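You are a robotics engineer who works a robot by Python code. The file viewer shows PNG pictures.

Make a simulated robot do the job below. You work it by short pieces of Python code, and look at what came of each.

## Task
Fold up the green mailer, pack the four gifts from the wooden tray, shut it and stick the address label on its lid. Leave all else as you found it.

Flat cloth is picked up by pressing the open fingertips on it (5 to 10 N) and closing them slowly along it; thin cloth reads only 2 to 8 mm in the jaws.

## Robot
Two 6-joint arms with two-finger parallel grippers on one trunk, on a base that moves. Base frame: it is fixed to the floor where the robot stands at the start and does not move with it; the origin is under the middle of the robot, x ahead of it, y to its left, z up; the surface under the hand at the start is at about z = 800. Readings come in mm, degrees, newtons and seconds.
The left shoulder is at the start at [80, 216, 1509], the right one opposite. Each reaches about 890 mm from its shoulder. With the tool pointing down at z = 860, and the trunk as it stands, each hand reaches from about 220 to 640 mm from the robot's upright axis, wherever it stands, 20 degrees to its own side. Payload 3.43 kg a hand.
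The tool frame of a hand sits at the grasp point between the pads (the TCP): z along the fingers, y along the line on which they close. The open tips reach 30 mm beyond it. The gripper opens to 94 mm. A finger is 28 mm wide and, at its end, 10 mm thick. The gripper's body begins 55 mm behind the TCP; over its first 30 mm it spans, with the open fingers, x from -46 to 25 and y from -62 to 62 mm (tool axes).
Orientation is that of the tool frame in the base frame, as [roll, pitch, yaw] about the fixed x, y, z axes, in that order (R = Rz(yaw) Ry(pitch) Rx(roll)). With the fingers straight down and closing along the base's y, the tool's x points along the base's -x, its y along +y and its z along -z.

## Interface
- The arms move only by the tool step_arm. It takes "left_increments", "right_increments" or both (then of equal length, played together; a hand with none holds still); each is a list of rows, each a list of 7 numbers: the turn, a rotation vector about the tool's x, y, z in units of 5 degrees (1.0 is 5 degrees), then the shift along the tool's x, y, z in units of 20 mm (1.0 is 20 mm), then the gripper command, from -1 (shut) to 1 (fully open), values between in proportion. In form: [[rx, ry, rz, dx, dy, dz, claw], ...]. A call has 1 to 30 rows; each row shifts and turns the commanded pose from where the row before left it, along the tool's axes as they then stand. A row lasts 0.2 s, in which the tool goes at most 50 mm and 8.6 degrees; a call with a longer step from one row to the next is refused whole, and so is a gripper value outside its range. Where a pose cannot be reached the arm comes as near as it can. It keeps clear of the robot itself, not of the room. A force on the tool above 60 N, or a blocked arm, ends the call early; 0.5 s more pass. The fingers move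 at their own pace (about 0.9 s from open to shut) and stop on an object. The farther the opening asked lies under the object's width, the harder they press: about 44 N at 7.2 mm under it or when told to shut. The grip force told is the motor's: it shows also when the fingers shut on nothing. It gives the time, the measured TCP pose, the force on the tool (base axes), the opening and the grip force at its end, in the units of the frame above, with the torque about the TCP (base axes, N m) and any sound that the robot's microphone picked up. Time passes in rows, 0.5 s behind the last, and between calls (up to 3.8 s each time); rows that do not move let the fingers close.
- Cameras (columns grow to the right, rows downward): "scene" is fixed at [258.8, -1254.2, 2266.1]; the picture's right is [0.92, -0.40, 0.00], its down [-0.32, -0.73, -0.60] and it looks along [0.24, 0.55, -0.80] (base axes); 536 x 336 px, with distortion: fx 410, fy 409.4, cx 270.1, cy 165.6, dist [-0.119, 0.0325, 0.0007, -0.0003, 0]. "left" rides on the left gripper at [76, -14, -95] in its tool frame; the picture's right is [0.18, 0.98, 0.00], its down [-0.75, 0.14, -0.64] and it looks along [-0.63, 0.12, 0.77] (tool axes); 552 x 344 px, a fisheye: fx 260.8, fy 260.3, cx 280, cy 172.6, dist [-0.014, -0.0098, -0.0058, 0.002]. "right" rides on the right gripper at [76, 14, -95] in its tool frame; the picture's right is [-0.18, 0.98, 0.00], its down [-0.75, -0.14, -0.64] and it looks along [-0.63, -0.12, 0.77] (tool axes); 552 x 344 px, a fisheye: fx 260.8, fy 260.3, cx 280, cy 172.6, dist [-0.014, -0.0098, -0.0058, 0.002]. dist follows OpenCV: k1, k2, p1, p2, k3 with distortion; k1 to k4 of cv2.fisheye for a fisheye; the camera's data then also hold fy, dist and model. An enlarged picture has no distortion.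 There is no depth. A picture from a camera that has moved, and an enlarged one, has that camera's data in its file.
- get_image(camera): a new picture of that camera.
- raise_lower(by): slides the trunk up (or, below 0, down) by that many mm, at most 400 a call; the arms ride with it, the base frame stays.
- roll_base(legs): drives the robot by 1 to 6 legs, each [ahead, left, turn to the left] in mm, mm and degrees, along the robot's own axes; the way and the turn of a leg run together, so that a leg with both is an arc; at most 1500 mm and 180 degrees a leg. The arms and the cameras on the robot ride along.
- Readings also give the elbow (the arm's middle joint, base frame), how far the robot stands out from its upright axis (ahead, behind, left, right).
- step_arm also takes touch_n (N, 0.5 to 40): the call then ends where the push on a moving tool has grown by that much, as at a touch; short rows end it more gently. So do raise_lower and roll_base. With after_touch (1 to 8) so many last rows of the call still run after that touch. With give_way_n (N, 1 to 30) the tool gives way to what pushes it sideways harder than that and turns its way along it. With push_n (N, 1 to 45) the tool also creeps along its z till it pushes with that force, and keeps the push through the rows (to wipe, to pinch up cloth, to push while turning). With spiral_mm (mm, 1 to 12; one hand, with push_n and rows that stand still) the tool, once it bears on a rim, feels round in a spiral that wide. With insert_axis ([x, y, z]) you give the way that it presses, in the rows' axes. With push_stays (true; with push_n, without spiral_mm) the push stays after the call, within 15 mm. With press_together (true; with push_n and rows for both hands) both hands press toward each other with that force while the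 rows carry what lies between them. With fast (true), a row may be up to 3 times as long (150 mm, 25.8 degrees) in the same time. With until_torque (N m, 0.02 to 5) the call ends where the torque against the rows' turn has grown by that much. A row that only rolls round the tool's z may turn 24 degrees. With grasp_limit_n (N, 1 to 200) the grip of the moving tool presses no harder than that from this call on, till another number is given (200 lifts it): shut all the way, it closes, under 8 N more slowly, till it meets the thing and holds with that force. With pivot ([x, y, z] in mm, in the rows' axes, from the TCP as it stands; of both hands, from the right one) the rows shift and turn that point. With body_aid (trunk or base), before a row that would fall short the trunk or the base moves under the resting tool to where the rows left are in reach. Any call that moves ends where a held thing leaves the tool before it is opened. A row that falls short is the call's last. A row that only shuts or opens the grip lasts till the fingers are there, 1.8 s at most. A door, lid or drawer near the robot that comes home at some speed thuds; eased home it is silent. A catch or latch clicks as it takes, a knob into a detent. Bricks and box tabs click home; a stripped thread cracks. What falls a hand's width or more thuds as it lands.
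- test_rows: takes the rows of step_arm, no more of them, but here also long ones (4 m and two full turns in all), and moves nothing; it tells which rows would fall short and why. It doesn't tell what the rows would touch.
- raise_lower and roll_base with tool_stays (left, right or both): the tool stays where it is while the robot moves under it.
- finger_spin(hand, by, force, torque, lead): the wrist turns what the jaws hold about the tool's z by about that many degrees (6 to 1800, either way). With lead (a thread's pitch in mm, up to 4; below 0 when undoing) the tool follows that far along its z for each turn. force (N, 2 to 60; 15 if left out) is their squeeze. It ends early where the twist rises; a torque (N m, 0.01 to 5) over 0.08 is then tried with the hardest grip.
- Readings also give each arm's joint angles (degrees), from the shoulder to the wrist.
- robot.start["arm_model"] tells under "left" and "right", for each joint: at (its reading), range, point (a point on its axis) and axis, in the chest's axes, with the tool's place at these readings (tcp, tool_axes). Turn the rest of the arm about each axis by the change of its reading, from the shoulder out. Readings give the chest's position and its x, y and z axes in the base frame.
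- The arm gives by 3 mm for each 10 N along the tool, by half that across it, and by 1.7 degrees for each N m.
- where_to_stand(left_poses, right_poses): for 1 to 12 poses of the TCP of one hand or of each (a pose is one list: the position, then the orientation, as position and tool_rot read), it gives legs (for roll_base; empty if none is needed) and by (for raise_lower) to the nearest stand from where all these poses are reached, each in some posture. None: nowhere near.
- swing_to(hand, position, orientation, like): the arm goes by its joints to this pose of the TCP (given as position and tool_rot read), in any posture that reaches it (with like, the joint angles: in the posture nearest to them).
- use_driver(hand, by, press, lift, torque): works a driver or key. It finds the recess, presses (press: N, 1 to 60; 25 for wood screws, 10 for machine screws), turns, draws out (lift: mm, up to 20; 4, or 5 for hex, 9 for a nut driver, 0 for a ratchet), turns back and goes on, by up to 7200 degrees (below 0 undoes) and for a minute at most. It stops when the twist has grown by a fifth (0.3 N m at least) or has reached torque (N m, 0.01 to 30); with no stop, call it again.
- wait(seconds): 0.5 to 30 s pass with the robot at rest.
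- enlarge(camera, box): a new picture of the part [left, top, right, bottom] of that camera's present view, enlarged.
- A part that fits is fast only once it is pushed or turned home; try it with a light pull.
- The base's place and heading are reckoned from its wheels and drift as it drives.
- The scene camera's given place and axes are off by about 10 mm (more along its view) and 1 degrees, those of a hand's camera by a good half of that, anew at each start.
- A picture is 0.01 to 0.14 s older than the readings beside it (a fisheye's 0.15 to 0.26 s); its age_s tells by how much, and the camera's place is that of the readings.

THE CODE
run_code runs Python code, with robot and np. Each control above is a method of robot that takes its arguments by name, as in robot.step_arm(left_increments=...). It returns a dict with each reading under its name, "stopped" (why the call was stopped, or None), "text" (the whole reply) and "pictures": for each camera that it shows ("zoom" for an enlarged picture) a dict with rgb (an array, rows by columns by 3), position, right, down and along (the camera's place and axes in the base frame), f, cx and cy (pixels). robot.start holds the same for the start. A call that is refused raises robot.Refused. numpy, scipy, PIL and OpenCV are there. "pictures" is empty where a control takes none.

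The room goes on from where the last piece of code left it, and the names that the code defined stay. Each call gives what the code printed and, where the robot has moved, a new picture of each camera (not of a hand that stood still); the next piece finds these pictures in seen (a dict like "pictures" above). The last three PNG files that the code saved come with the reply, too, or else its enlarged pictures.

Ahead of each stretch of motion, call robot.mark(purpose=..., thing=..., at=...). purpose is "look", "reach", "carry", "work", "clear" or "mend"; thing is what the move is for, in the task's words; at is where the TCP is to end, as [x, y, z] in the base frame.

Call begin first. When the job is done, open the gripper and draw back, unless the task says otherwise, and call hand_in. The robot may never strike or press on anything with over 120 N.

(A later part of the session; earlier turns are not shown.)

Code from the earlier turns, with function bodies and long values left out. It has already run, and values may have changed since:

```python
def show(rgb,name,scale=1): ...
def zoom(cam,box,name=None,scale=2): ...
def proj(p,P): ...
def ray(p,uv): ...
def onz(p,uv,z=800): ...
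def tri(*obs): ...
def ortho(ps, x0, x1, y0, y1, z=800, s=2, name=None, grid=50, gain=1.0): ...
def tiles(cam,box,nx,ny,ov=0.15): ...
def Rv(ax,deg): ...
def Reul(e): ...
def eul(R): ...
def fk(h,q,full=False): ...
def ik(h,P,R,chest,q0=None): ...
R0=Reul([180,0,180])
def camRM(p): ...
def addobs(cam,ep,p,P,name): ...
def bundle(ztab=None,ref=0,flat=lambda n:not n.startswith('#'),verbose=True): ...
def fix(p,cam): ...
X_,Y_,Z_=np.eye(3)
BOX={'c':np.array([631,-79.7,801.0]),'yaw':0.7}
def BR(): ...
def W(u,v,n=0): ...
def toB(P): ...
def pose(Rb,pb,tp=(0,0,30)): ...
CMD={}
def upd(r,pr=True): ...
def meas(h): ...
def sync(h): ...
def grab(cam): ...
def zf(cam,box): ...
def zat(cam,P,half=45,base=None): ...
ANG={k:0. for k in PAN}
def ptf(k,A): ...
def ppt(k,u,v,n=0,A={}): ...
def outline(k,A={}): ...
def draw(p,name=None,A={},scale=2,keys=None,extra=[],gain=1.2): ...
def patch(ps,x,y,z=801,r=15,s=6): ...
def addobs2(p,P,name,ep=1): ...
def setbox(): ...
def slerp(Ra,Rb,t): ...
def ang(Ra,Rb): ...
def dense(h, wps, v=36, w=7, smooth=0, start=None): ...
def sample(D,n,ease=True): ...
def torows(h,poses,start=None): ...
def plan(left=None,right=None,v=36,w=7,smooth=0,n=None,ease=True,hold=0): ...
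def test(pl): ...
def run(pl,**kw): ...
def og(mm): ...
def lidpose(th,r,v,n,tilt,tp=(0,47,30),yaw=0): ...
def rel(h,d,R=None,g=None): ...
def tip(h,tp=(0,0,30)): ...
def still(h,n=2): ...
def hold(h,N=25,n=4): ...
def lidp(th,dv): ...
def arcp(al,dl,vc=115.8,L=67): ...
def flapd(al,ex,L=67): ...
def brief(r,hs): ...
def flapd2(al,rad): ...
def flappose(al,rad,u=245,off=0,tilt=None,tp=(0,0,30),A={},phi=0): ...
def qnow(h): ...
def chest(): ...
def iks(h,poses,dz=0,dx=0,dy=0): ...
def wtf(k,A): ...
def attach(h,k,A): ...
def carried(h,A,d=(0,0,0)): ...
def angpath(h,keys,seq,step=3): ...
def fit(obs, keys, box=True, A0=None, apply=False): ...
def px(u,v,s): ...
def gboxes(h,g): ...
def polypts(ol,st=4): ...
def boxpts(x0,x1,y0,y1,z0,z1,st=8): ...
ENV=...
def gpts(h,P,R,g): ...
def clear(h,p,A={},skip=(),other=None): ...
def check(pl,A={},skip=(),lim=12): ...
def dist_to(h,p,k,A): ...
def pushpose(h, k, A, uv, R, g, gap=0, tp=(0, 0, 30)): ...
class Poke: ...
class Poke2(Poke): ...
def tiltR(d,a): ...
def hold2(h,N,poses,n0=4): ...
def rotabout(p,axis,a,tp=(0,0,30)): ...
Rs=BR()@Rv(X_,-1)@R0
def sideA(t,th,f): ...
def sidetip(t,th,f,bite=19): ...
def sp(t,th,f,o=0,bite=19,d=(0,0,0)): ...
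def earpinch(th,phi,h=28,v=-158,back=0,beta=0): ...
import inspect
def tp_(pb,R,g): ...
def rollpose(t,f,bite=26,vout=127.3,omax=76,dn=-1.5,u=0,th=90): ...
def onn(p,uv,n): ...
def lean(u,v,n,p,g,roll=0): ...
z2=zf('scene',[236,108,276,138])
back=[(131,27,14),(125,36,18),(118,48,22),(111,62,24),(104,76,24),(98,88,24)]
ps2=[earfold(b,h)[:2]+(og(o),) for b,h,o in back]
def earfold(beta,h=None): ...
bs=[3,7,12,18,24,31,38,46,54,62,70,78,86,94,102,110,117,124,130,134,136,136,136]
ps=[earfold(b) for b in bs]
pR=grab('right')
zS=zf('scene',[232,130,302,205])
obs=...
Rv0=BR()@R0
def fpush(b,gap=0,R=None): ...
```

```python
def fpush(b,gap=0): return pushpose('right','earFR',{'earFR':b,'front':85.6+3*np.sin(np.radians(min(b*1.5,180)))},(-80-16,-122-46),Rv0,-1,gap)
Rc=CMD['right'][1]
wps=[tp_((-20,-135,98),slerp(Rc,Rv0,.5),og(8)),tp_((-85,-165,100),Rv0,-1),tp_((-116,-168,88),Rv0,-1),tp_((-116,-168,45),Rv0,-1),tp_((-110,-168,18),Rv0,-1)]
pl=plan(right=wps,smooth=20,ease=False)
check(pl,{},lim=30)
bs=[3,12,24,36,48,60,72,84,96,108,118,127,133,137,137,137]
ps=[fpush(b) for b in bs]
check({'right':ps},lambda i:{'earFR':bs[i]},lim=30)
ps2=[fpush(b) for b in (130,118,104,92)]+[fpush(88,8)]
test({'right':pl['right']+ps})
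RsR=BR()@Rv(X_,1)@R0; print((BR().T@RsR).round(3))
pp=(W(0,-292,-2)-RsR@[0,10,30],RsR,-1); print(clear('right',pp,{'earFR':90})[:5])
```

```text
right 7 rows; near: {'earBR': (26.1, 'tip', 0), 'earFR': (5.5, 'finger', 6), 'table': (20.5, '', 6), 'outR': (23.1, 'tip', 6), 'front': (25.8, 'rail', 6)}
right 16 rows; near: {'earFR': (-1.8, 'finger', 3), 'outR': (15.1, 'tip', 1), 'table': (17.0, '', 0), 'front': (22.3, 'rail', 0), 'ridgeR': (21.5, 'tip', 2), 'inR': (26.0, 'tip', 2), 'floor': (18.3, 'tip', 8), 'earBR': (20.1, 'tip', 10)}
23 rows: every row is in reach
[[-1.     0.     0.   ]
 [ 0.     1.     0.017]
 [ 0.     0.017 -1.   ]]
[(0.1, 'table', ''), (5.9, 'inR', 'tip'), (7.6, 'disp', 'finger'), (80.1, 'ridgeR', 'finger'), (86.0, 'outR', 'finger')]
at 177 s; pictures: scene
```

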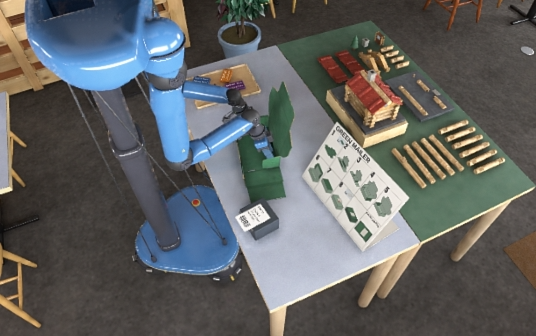

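```python
robot.mark(purpose='work',thing='right front ear of the green mailer: fold it in',at=ps[-1][0].round().tolist())
pl=plan(right=wps,smooth=20,ease=False,v=32)
pl['right']=[sample(dense('right',wps,32,7,20),20,False)[0]]+pl['right']
r=run({'right':pl['right']+ps+ps2})
pR=grab('right'); pL=grab('left')
ANG['earFR']=90
draw(pR,'r.png',{},2)
zS=zf('scene',[232,130,302,205]); draw(zS,'s.png',{},2,gain=1.4)
```

```text
t 183.5 stopped: None []
   left P [693.2   6.4 835.7] c-m [-2.1  3.  -9.9] 0.7 F [-4.8, 2.9, 24.1] T [0.03, 0.66, -0.03] open 13.8 12.4 q [-23, -6, 0, 82, -6, -56, 16]
   right P [ 601.  -251.8  849.1] c-m [-1.5 -1.6  1.1] 0.5 F [0.4, -0.2, 0.6] T [0.02, -0.04, -0.03] open 0.0 34.2 q [-8, -13, 0, 94, 0, -81, 21]
at 183 s; pictures: scene, right, r.png, s.png
```

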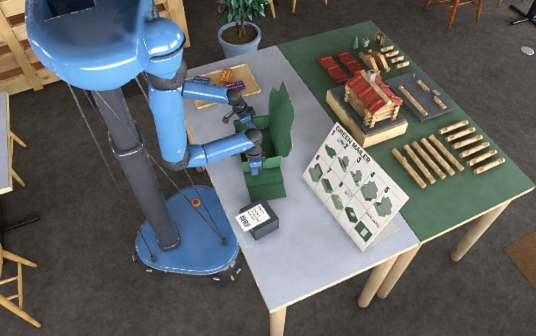

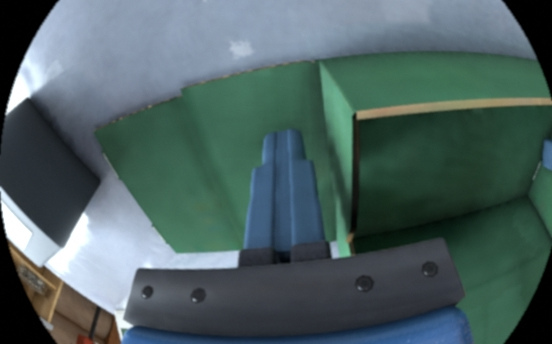

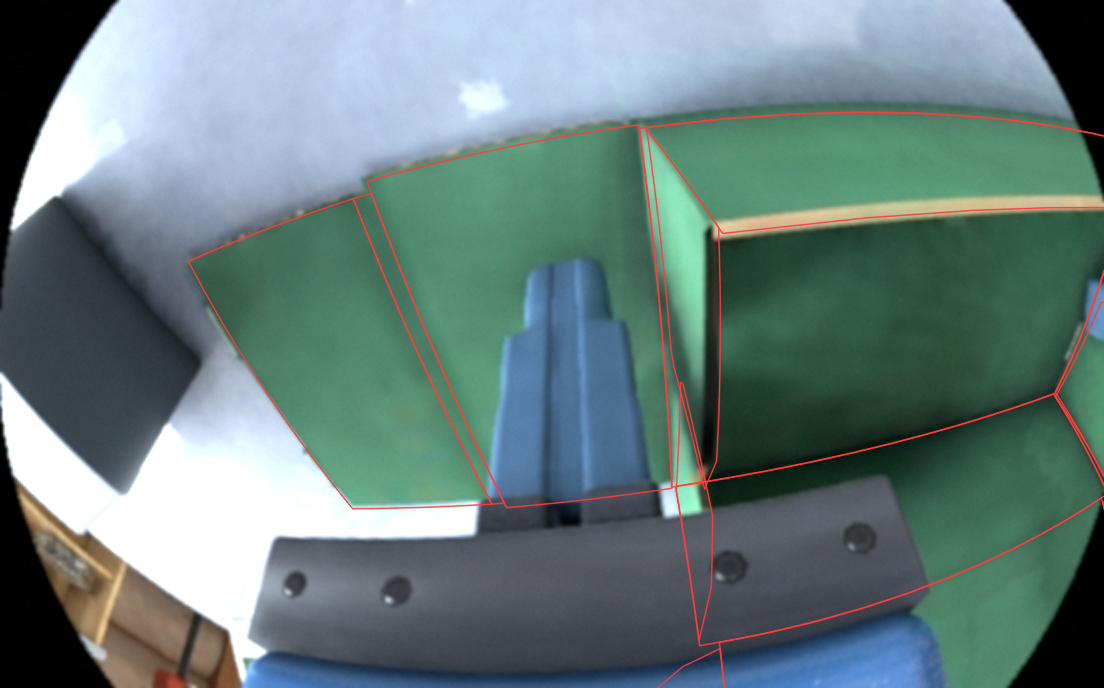

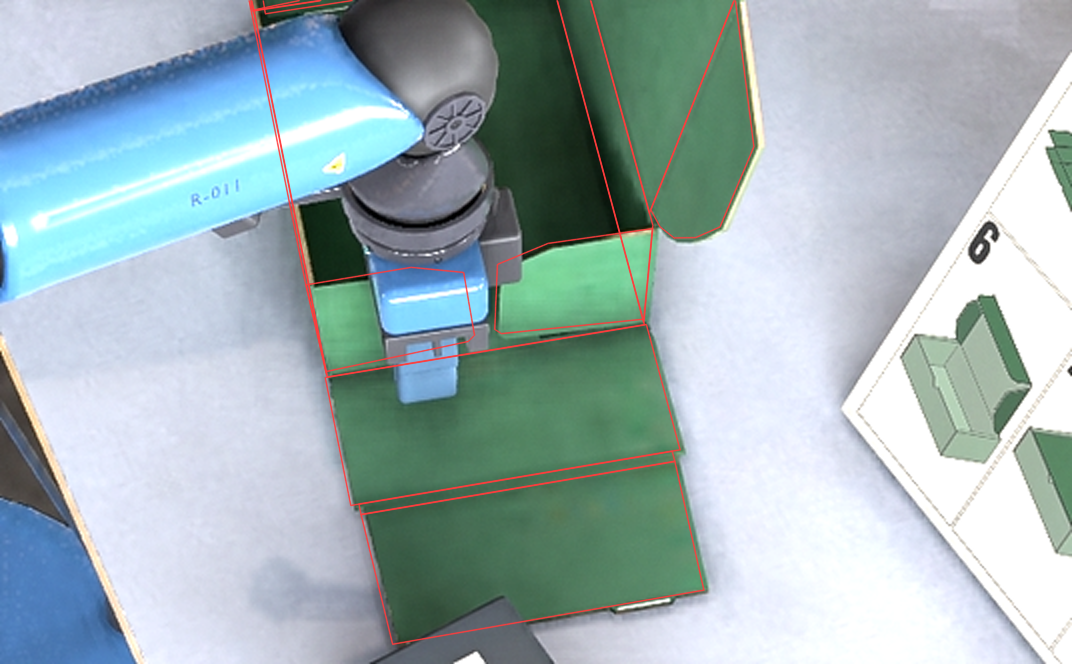

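```python
print('disp top',tri((pR,px(122,493,2)),(zS,px(503,597,2))),'base',onz(pR,px(201,361,2),800),onz(pR,px(58,196,2),800))
print(toB(onz(pR,px(201,361,2),800)),toB(tri((pR,px(122,493,2)),(zS,px(503,597,2)))[0]))
z0=zf('right',[300,50,400,265]); draw(z0,'z0.png',{},1.8,keys=['earFR','earBR','outR','front'],gain=1.5)
z1=zf('right',[60,100,200,265]); draw(z1,'z1.png',{},1.8,keys=['inR'],gain=1.3)
print(ENV['disp'].min(0),ENV['disp'].max(0))
```

```text
disp top (array([ 573.31818118, -412.31512325,  872.01428966]), [1.4, 1.4]) base [ 571.75858935 -410.1177666   800.        ] [ 469.06421142 -425.71989311  800.        ]
[ -29.18127966 -310.85423905   -2.5       ] [ -27.18651771 -312.66576539   69.51428966]
[ 437.04209033 -539.48557111  800.        ] [ 591.59649925 -408.78959706  877.        ]
at 183 s; pictures: z0.png, z1.png
```

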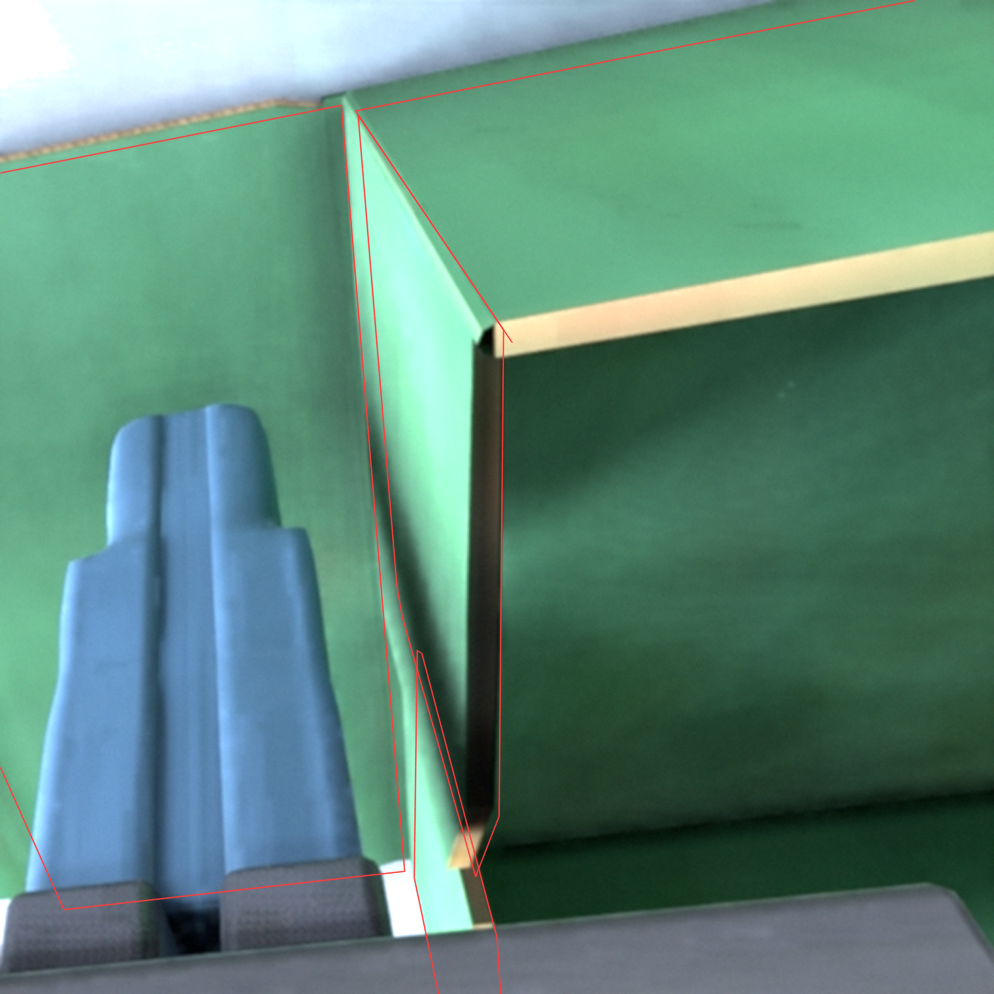

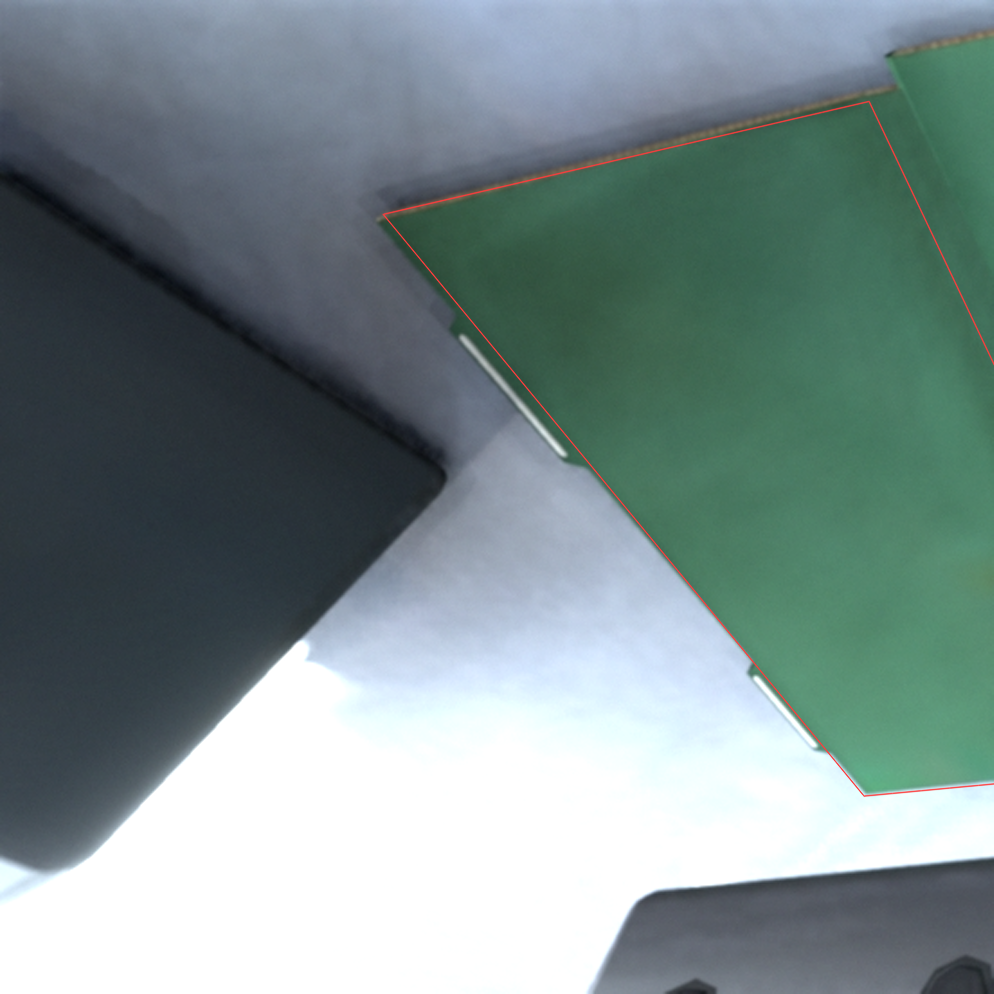

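```python
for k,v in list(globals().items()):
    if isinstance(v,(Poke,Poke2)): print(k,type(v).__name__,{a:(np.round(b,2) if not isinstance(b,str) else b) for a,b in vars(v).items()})
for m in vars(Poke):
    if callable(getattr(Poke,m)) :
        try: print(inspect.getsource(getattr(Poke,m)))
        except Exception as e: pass
print([m for m in vars(Poke2)])
obs=[(z1,px(381,220,1.8),'inR',(-74.55,-282.8,0)),(z1,px(864,793,1.8),'inR',(74.55,-282.8,0)),(z1,px(890,56,1.8),'outR',(-81,-201.6,0)),(z0,px(495,338,1.8),'front',(-156.2,-122,-1.2)),
(zS,px(706,591,2),'inR',(74.55,-282.8,0)),(zS,px(352,509,2),'outR',(-81,-201.6,0)),(zS,px(683,452,2),'outR',(81,-201.6,0)),(pR,px(1056,392,2),'floor',(79,121,0))]
A=fit(obs,['front'],apply=True); print(toB(tip('left')),toB(tip('right')))
```

```text
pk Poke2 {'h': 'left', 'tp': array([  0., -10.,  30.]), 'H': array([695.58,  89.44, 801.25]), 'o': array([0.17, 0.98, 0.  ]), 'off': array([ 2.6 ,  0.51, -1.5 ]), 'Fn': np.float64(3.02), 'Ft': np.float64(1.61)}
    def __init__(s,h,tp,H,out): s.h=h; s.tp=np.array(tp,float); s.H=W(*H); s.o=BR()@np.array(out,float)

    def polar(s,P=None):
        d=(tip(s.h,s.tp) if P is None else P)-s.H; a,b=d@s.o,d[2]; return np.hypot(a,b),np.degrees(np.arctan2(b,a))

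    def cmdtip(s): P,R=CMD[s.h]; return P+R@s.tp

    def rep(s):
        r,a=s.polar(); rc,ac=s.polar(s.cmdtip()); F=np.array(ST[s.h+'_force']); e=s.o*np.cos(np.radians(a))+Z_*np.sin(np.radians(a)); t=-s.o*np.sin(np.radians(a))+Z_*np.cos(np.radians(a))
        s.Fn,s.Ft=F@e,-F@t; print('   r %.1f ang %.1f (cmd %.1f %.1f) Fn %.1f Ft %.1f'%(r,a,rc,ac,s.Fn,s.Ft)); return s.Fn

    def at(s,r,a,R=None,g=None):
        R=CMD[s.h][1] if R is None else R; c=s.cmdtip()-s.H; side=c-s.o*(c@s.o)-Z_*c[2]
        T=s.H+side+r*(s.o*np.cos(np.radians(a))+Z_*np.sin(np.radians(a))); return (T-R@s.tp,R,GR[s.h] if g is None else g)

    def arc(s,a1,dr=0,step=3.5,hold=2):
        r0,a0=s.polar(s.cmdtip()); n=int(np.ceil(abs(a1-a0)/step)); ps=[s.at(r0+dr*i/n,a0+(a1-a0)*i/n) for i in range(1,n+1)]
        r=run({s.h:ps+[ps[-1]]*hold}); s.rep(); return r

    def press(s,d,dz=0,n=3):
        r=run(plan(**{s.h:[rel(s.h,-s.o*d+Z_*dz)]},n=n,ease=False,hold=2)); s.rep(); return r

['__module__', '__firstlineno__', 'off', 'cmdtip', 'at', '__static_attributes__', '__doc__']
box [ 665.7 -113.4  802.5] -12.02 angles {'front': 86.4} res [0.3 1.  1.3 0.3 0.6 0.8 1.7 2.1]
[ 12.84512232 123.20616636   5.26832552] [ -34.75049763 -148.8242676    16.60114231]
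at 183 s; pictures: none, as the robot has not moved
```

```python
RsR=BR()@Rv(X_,1)@R0; TOR=np.array([0,10,30.])
def rp(u,v,n,g=-1,off=(0,0,0)): return (W(u,v,n)+np.asarray(off,float)-RsR@TOR,RsR,g)
o0=CMD['right'][0]-meas('right')[0]; print(o0)
wps=[rp(-10,-200,20,off=o0),rp(9,-270,20,off=o0),rp(9,-288,16,off=o0),rp(9,-288,0,off=o0)]
pl=plan(right=wps,smooth=8,v=28,hold=1)
check(pl,{},lim=30)
robot.mark(purpose='reach',thing='right side flap of the green mailer',at=wps[-1][0].round().tolist())
r=run(pl)
print(toB(tip('right',TOR)))
z=zf('right',[230,60,370,200]); draw(z,'z1.png',{},1.6,keys=['inR'],gain=1.3)
```

```text
[-1.51046167 -1.57749207  1.07307484]
right 10 rows; near: {'outR': (18.2, 'tip', 0), 'earFR': (19.2, 'finger', 0), 'table': (3.2, '', 8), 'ridgeR': (20.3, 'tip', 2), 'inR': (4.3, 'tip', 8), 'disp': (12.5, 'rail', 8)}
t 185.7 stopped: None []
   left P [693.2   6.4 835.7] c-m [-2.1  3.  -9.9] 0.7 F [-5.3, 3.3, 23.4] T [0.09, 0.76, -0.03] open 13.8 12.8 q [-23, -6, 0, 82, -6, -56, 16]
   right P [ 611.8 -407.9  833.2] c-m [-1.  -0.9  0.2] 0.7 F [0.3, -0.2, 0.2] T [0.03, -0.02, 0.0] open 0.0 33.9 q [24, -7, 0, 85, 1, -79, -12]
[   8.24149328 -288.73018312    0.88131875]
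at 186 s; pictures: scene, right, z1.png
```

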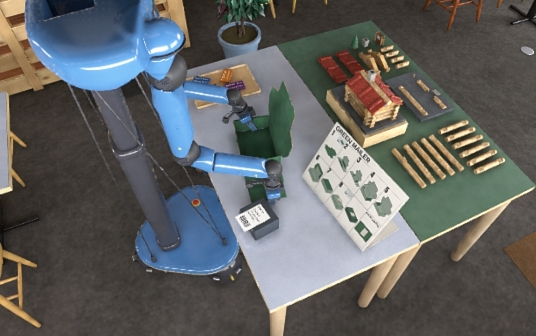

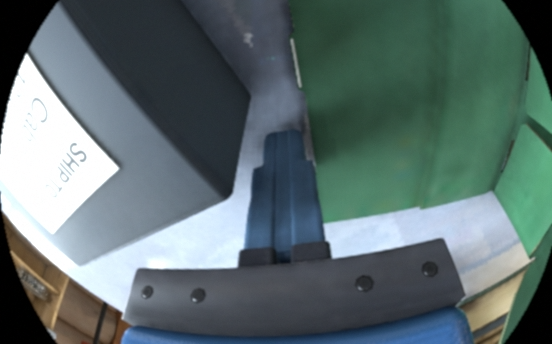

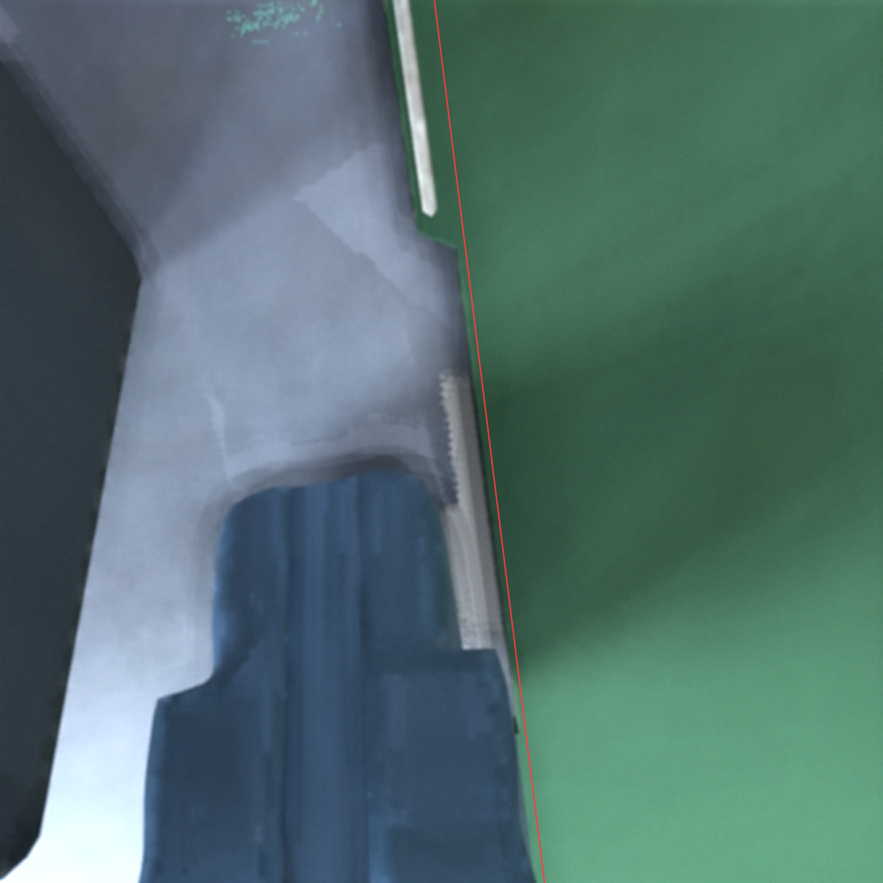

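```python
pk=Poke2('right',TOR,(8,-204.7,-1.25),(0,-1,0)); pk.off=CMD['right'][0]-meas('right')[0]
robot.mark(purpose='work',thing='right side flap of the green mailer: lift it by its edge',at=W(8,-190,110).round().tolist())
ps=[rp(8,v,n,off=pk.off) for v,n in ((-288,-1.5),(-286,-2.8),(-283,-2.8),(-280.5,-2.8),(-279,-2.8),(-279,-2.8),(-279,-2.8))]
r=run({'right':ps}); pk.rep(); print(toB(tip('right',TOR)))
z=zf('right',[230,60,370,200]); draw(z,'z1.png',{},1.2,keys=['inR'],gain=1.3)
```

```text
t 187.2 stopped: None []
   left P [693.2   6.3 835.7] c-m [-2.1  3.1 -9.9] 0.7 F [-2.2, 5.7, 22.7] T [0.01, 0.77, -0.06] open 13.8 12.4 q [-23, -6, 0, 82, -6, -56, 15]
   right P [ 612.3 -402.1  829.9] c-m [-0.   2.9 -0.2] 0.9 F [-2.1, -9.4, 4.2] T [-0.3, 0.01, -0.07] open 0.0 33.7 q [22, -7, 0, 85, 0, -78, -10]
   r 78.7 ang -1.0 (cmd 74.3 -1.2) Fn 9.6 Ft -4.4
[   7.62459337 -283.37079212   -2.56376974]
at 187 s; pictures: scene, right, z1.png
```

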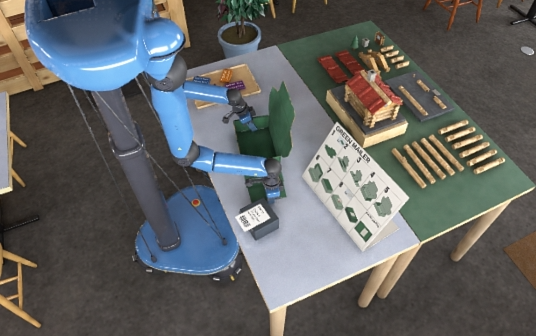

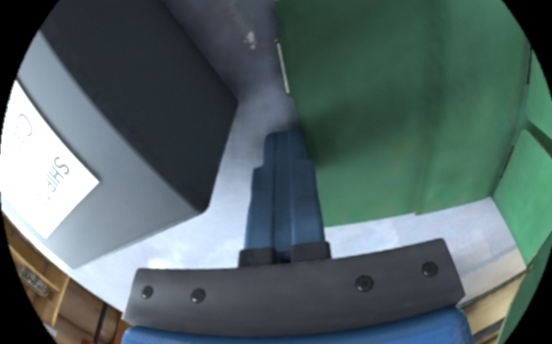

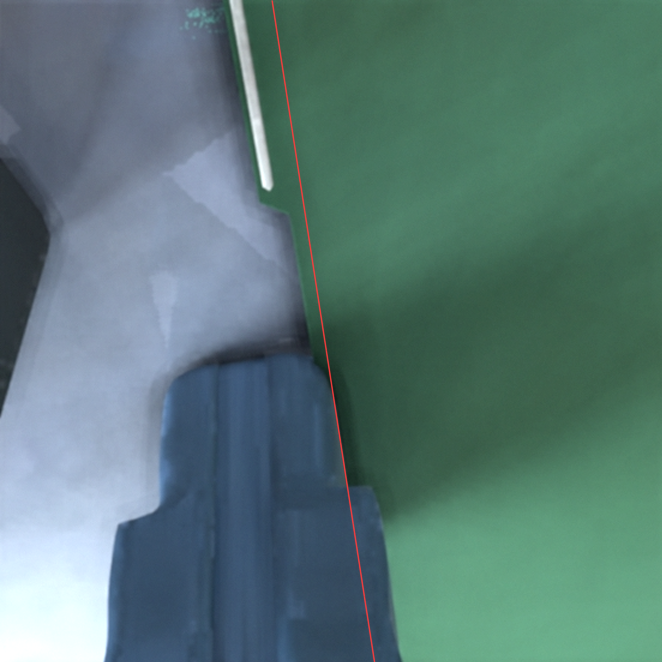

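```python
r0,a0=pk.polar(pk.cmdtip())
As=[0.5,2.5,5,8,11.3,14.6,18,21.3,24.6,28,31.3,34.6,38,40,40]
r=run({'right':[pk.at(r0+0.3*min(1,i/4),a) for i,a in enumerate(As)]}); pk.rep()
pR=grab('right'); draw(pR,'r.png',sideA('R',0,42),2)
```

```text
t 190.3 stopped: None []
   left P [693.3   6.4 835.7] c-m [-2.2  3.  -9.9] 0.7 F [-3.0, 5.1, 23.5] T [0.05, 0.76, -0.12] open 13.8 11.9 q [-23, -6, 0, 82, -6, -56, 15]
   right P [ 617.  -385.3  878.2] c-m [-1.1  2.9  1. ] 0.8 F [-1.6, -7.8, 3.8] T [-0.2, 0.09, 0.06] open 0.0 34.2 q [19, -9, 0, 96, 0, -88, -7]
   r 77.1 ang 37.6 (cmd 74.6 40.0) Fn 8.6 Ft 1.8
at 190 s; pictures: scene, right, r.png
```

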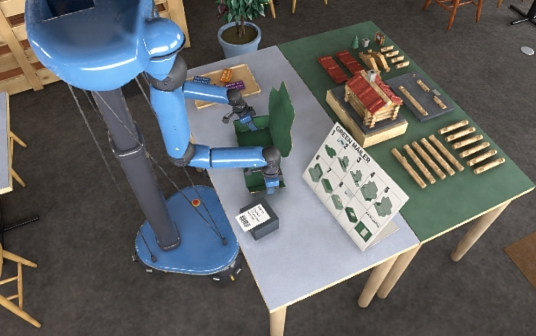

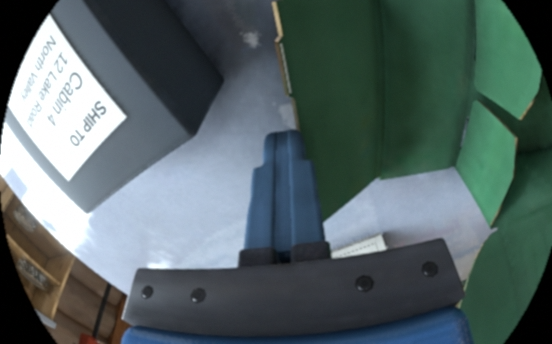

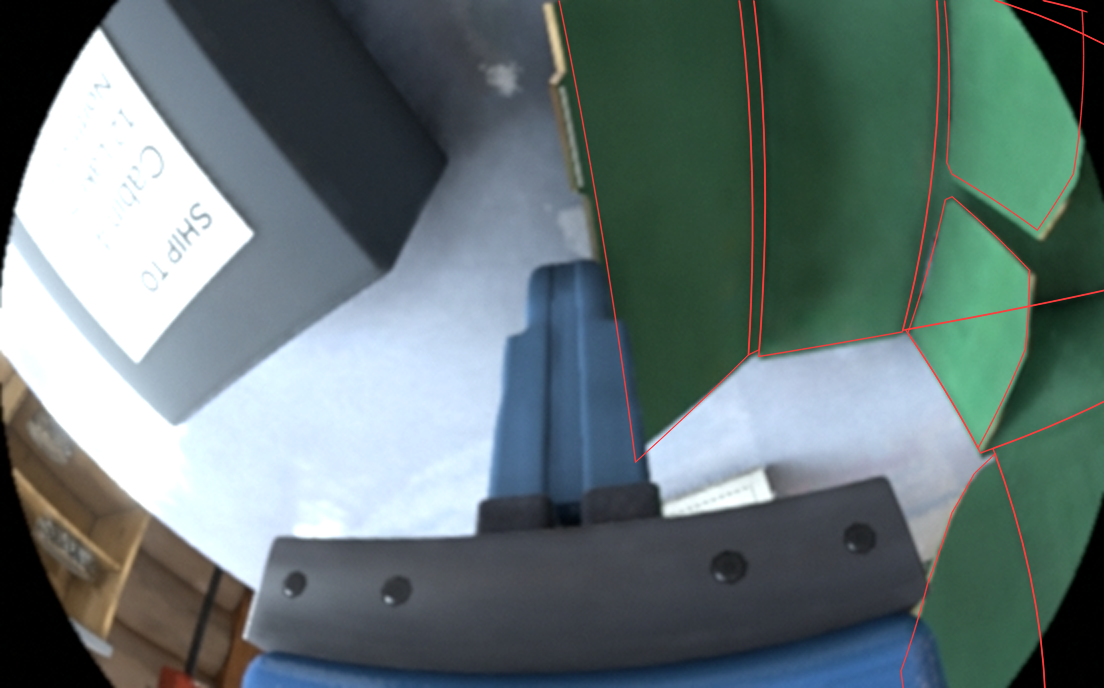

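```python
pD1=pR; zD1=zf('right',[0,5,140,215])
r0,a0=pk.polar(pk.cmdtip())
seq=[(43,-.3),(46.3,-.8),(49.6,-1.3),(53,-1.9),(56,-2.5),(58.5,-5),(61,-8),(63,-11),(65,-13.5),(67,-15.5),(67,-15.5)]
r=run({'right':[pk.at(r0+d,a) for a,d in seq]}); pk.rep()
pR=grab('right'); draw(pR,'r.png',sideA('R',0,70),2); pD2=pR
print(toB(tip('right',TOR)),[toB(sidetip('R',*s)).round(1) for s in ((0,70),(8,70),(20,63),(35,58),(50,57),(67,58),(73,60),(80,64),(87,71))])
```

```text
t 192.7 stopped: None []
   left P [693.4   6.4 835.7] c-m [-2.3  3.  -9.9] 0.7 F [-3.3, 2.1, 23.2] T [0.11, 0.76, -0.1] open 13.8 12.1 q [-23, -6, 0, 82, -6, -56, 15]
   right P [ 624.2 -349.2  883.8] c-m [-1.2  0.1  1.9] 0.8 F [-0.3, -2.3, 2.4] T [0.02, 0.04, 0.03] open 0.0 34.3 q [12, -10, 0, 98, 1, -89, 0]
   r 58.0 ang 65.4 (cmd 59.1 67.0) Fn 3.1 Ft 1.1
[   8.07095622 -228.78756179   51.46368281] [array([  -0. , -234.7,   54.4]), array([   0. , -223.4,   69.1]), array([  -0. , -212.4,   86.8]), array([   0. , -189.8,  106.5]), array([   0. , -161. ,  120.2]), array([  -0. , -123.3,  125.3]), array([  -0. , -108.6,  123.3]), array([  0. , -90.9, 117.4]), array([  0. , -73.3, 106.3])]
at 193 s; pictures: scene, right, r.png
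```

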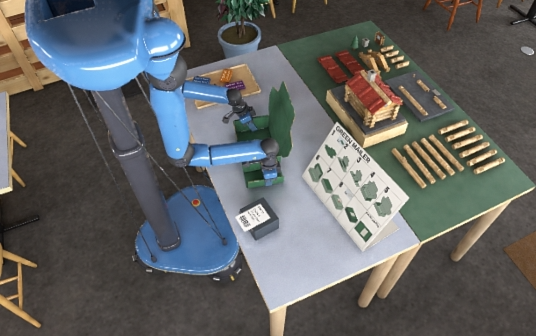

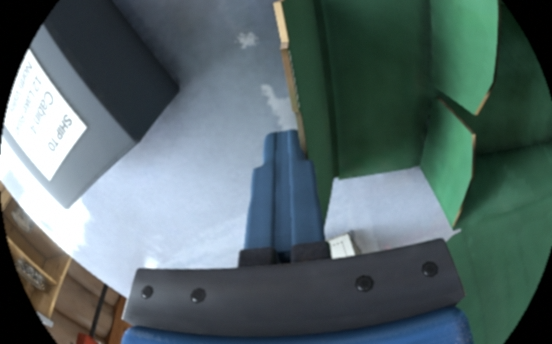

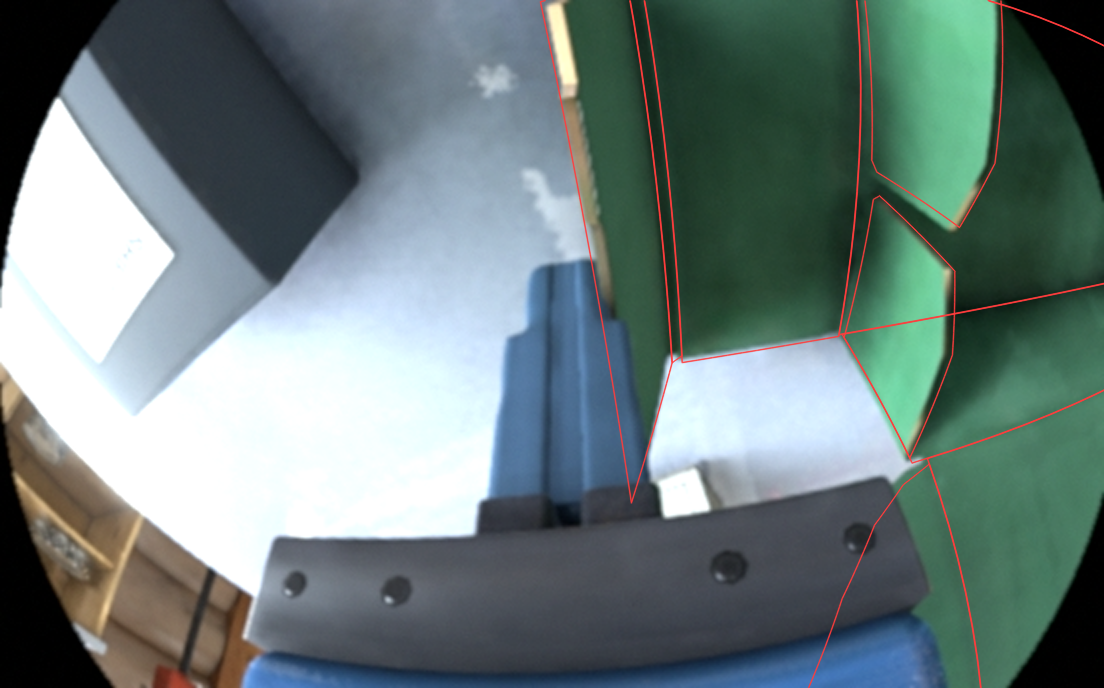

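```python
RsL=Rs; Rs=RsR; OFF=np.array([-1.2,0.2,-0.3])
sts=[(4,73,0),(8,70,0),(14,66,0),(20,63,0),(27,60,10),(35,58,25),(42,57,42),(50,57,59),(58,57,76),(67,58,76),(73,60,76),(80,64,76),(84,67,76),(87,71,76),(88,72,76)]
ps=[sp('R',a,b,o,d=(8,0,0)) for a,b,o in sts]
print([toB(p[0]).round().tolist() for p in ps])
check({'right':ps},lambda i:sideA('R',*sts[i][:2]),lim=25); test({'right':ps})
robot.mark(purpose='work',thing='right side wall of the green mailer: raise it and roll it over the ears',at=W(15,-121,40).round().tolist())
wps=ps; pl=plan(right=wps,v=14,smooth=3,hold=1); print(len(pl['right']))
r=run(pl)
pR=grab('right'); draw(pR,'r.png',sideA('R',88,72),2)
zS=zf('scene',[232,130,302,205]); draw(zS,'s.png',sideA('R',88,72),2,gain=1.4)
```

```text
[[7.0, -236.0, 93.0], [7.0, -234.0, 99.0], [7.0, -230.0, 108.0], [7.0, -223.0, 116.0], [7.0, -218.0, 126.0], [7.0, -213.0, 136.0], [7.0, -209.0, 143.0], [7.0, -201.0, 149.0], [7.0, -192.0, 153.0], [7.0, -172.0, 154.0], [7.0, -157.0, 152.0], [7.0, -139.0, 146.0], [7.0, -130.0, 141.0], [7.0, -122.0, 135.0], [7.0, -120.0, 133.0]]
right 15 rows; near: {'inR': (-1.7, 'tip', 0)}
15 rows: every row is in reach
15
t 195.9 stopped: None []
   left P [693.4   6.3 835.7] c-m [-2.3  3.1 -9.9] 0.7 F [-2.7, 4.8, 24.0] T [0.04, 0.77, -0.11] open 13.7 11.8 q [-23, -6, 0, 82, -6, -56, 15]
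   right P [ 649.6 -232.3  934.2] c-m [-2.1  0.5  1.6] 0.5 F [0.3, -1.4, 1.3] T [0.09, -0.04, -0.05] open 75.6 0.3 q [-10, -7, 0, 104, 1, -97, 22]
at 196 s; pictures: scene, right, r.png, s.png
```

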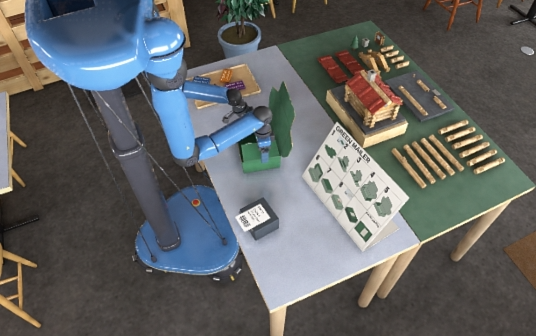

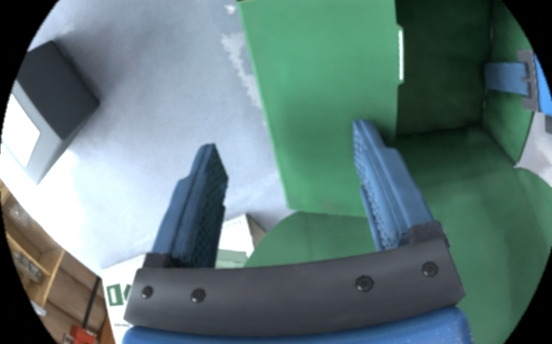

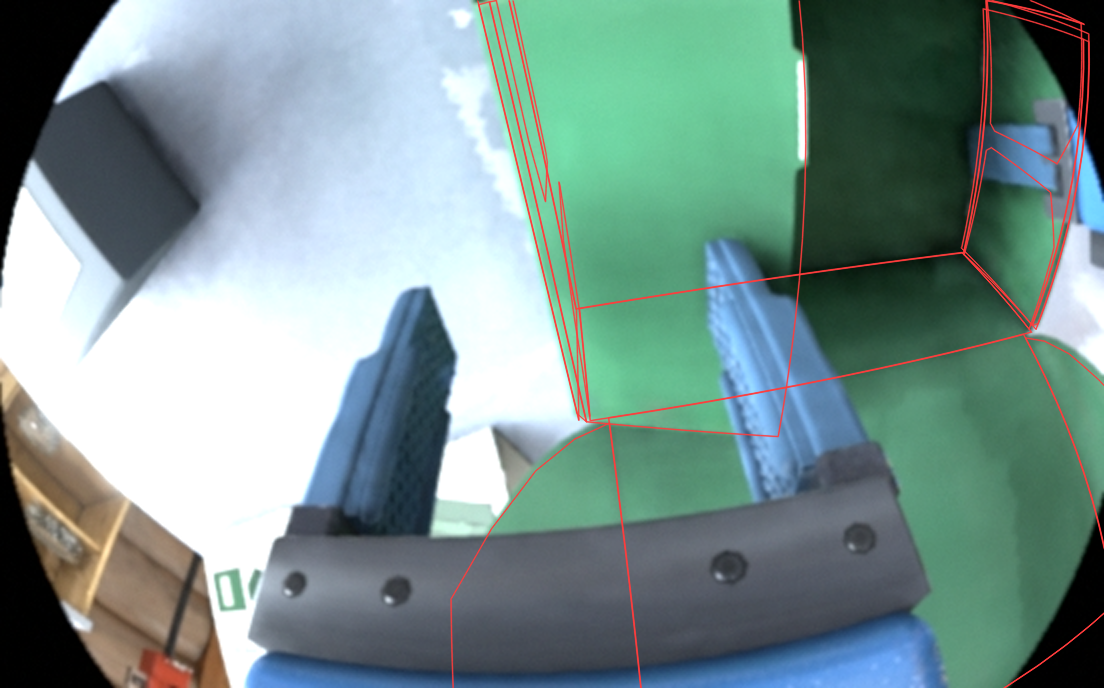

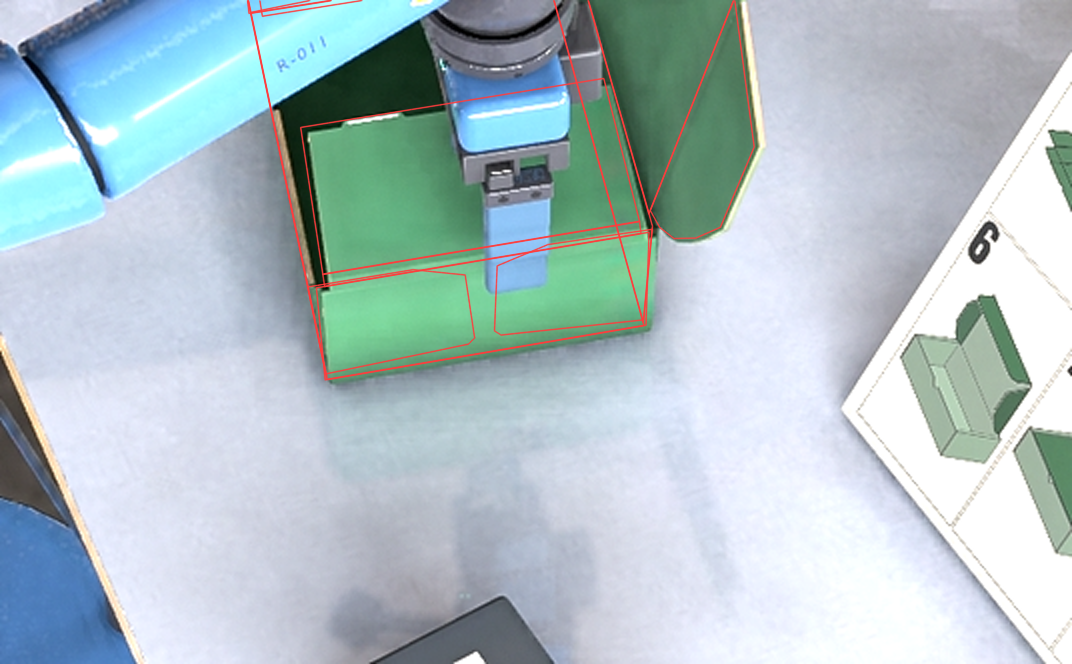

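```python
o0=np.array([-1.5,0.3,1.0])
def rollR(f,bite=26,vout=129.3,p=0,u=8,dn=-1.5):
    A=sideA('R',90,f); c=toB(ppt('inR',0,-(283-bite),-2.5,A)); vc=abs(c[1]); o=min(76,vout+max(0,(125-f))*0.55-vc)
    q=lean(u,-(vc+o/2),c[2]+dn+12*np.sin(np.radians(p)),p,og(o)); return (q[0]+o0,q[1],q[2])
def leanR(u,v,n,p,o): q=lean(u,v,n,p,og(o)); return (q[0]+o0,q[1],q[2])
seq=((76,29,0),(83,29,0),(90,28,0),(98,27,0),(105,26,1),(112,26,3),(120,26,6),(128,26,9),(135,26,12),(142,26,15),(150,26,18),(157,26,20),(164,26,22))
ps=[rollR(f,b,p=p,u=8+p*0.45) for f,b,p in seq]+[leanR(18,-118,28,22,21),leanR(18,-119.5,22,22,18),leanR(18,-120.5,17,22,16),leanR(18,-121,15,22,13.5),leanR(18,-121,15,22,13.5),leanR(18,-121,15,22,13.5)]
print([(toB(p[0]+p[1]@[0,0,30]).round().tolist(),round((p[2]+1)*47)) for p in ps])
fs=[s[0] for s in seq]+[170,174,177,180,180,180]
check({'right':ps},lambda i:sideA('R',90,fs[i]),lim=25); test({'right':ps})
r=run({'right':ps},touch_n=14,grasp_limit_n=14)
print(toB(tip('right')))
pR=grab('right'); draw(pR,'r.png',sideA('R',90,180),2)
```

```text
[([6.0, -114.0, 96.0], 76), ([6.0, -112.0, 90.0], 76), ([6.0, -110.0, 84.0], 76), ([6.0, -108.0, 77.0], 73), ([7.0, -105.0, 71.0], 70), ([8.0, -104.0, 65.0], 64), ([9.0, -103.0, 59.0], 58), ([11.0, -104.0, 54.0], 51), ([12.0, -105.0, 49.0], 48), ([13.0, -107.0, 45.0], 44), ([15.0, -110.0, 41.0], 38), ([15.0, -113.0, 38.0], 33), ([16.0, -116.0, 36.0], 28), ([16.0, -118.0, 29.0], 21), ([16.0, -120.0, 23.0], 18), ([16.0, -121.0, 18.0], 16), ([16.0, -121.0, 16.0], 14), ([16.0, -121.0, 16.0], 14), ([16.0, -121.0, 16.0], 14)]
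right 19 rows; near: {'inR': (-2.5, 'tip', 0), 'outR': (-0.6, 'finger', 16), 'ridgeR': (0.0, 'finger', 16), 'earBR': (2.7, 'finger', 16), 'earFR': (1.1, 'finger', 16), 'floor': (10.8, 'tip', 16), 'table': (13.3, '', 16), 'front': (18.6, 'cam', 16)}
19 rows: every row is in reach
t 200.9 stopped: None []
   left P [693.5   6.3 835.7] c-m [-2.4  3.1 -9.9] 0.7 F [-2.5, 2.0, 24.0] T [-0.05, 0.78, -0.18] open 13.7 11.7 q [-23, -6, 0, 82, -6, -56, 15]
   right P [ 647.2 -230.1  844.9] c-m [-1.6 -2.8  1.4] 0.6 F [0.5, 3.3, -1.7] T [0.12, -0.02, -0.04] open 27.3 2.2 q [-18, -15, 0, 92, -12, -59, 34]
[  17.17276943 -117.92732318   14.48764301]
at 202 s; pictures: scene, right, r.png
```

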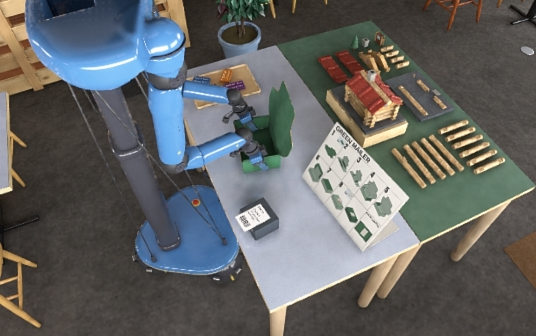

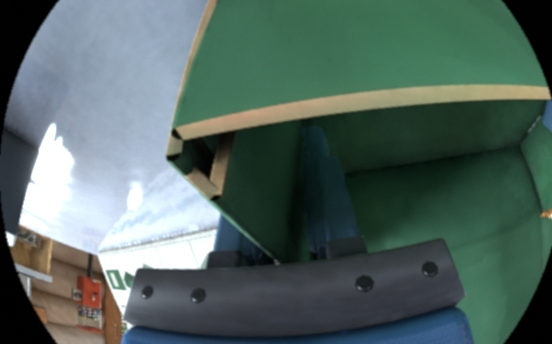

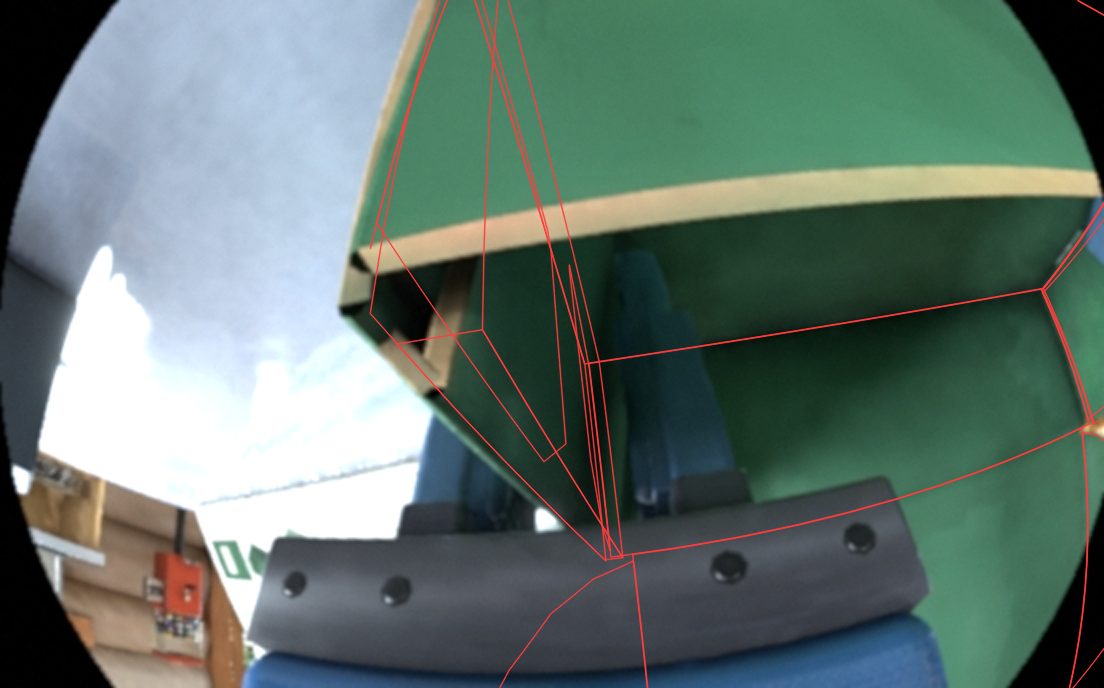

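```python
r=run({'right':[leanR(18,-121,15,22,12.5)]*3})
print(toB(tip('right')))
zA=zf('right',[150,100,260,215]); show(np.clip(zA['rgb']*1.8,0,255).astype(np.uint8),'z1.png',1.4)
zB=zf('right',[270,100,340,180]); show(np.clip(zB['rgb']*3.0,0,255).astype(np.uint8),'z2.png',1.4)
```

```text
t 204.1 stopped: None []
   left P [693.6   6.1 835.7] c-m [-2.5  3.3 -9.9] 0.8 F [-2.0, 5.3, 24.2] T [-0.02, 0.82, -0.2] open 13.7 12.1 q [-23, -6, 0, 82, -5, -56, 15]
   right P [ 647.2 -233.   844.7] c-m [-1.6  0.1  1.6] 0.6 F [0.0, -5.1, -0.7] T [0.04, 0.09, 0.02] open 14.3 11.2 q [-18, -15, 0, 92, -12, -59, 34]
[  17.72803247 -120.74436406   14.26849569]
at 204 s; pictures: scene, right, z1.png, z2.png
```

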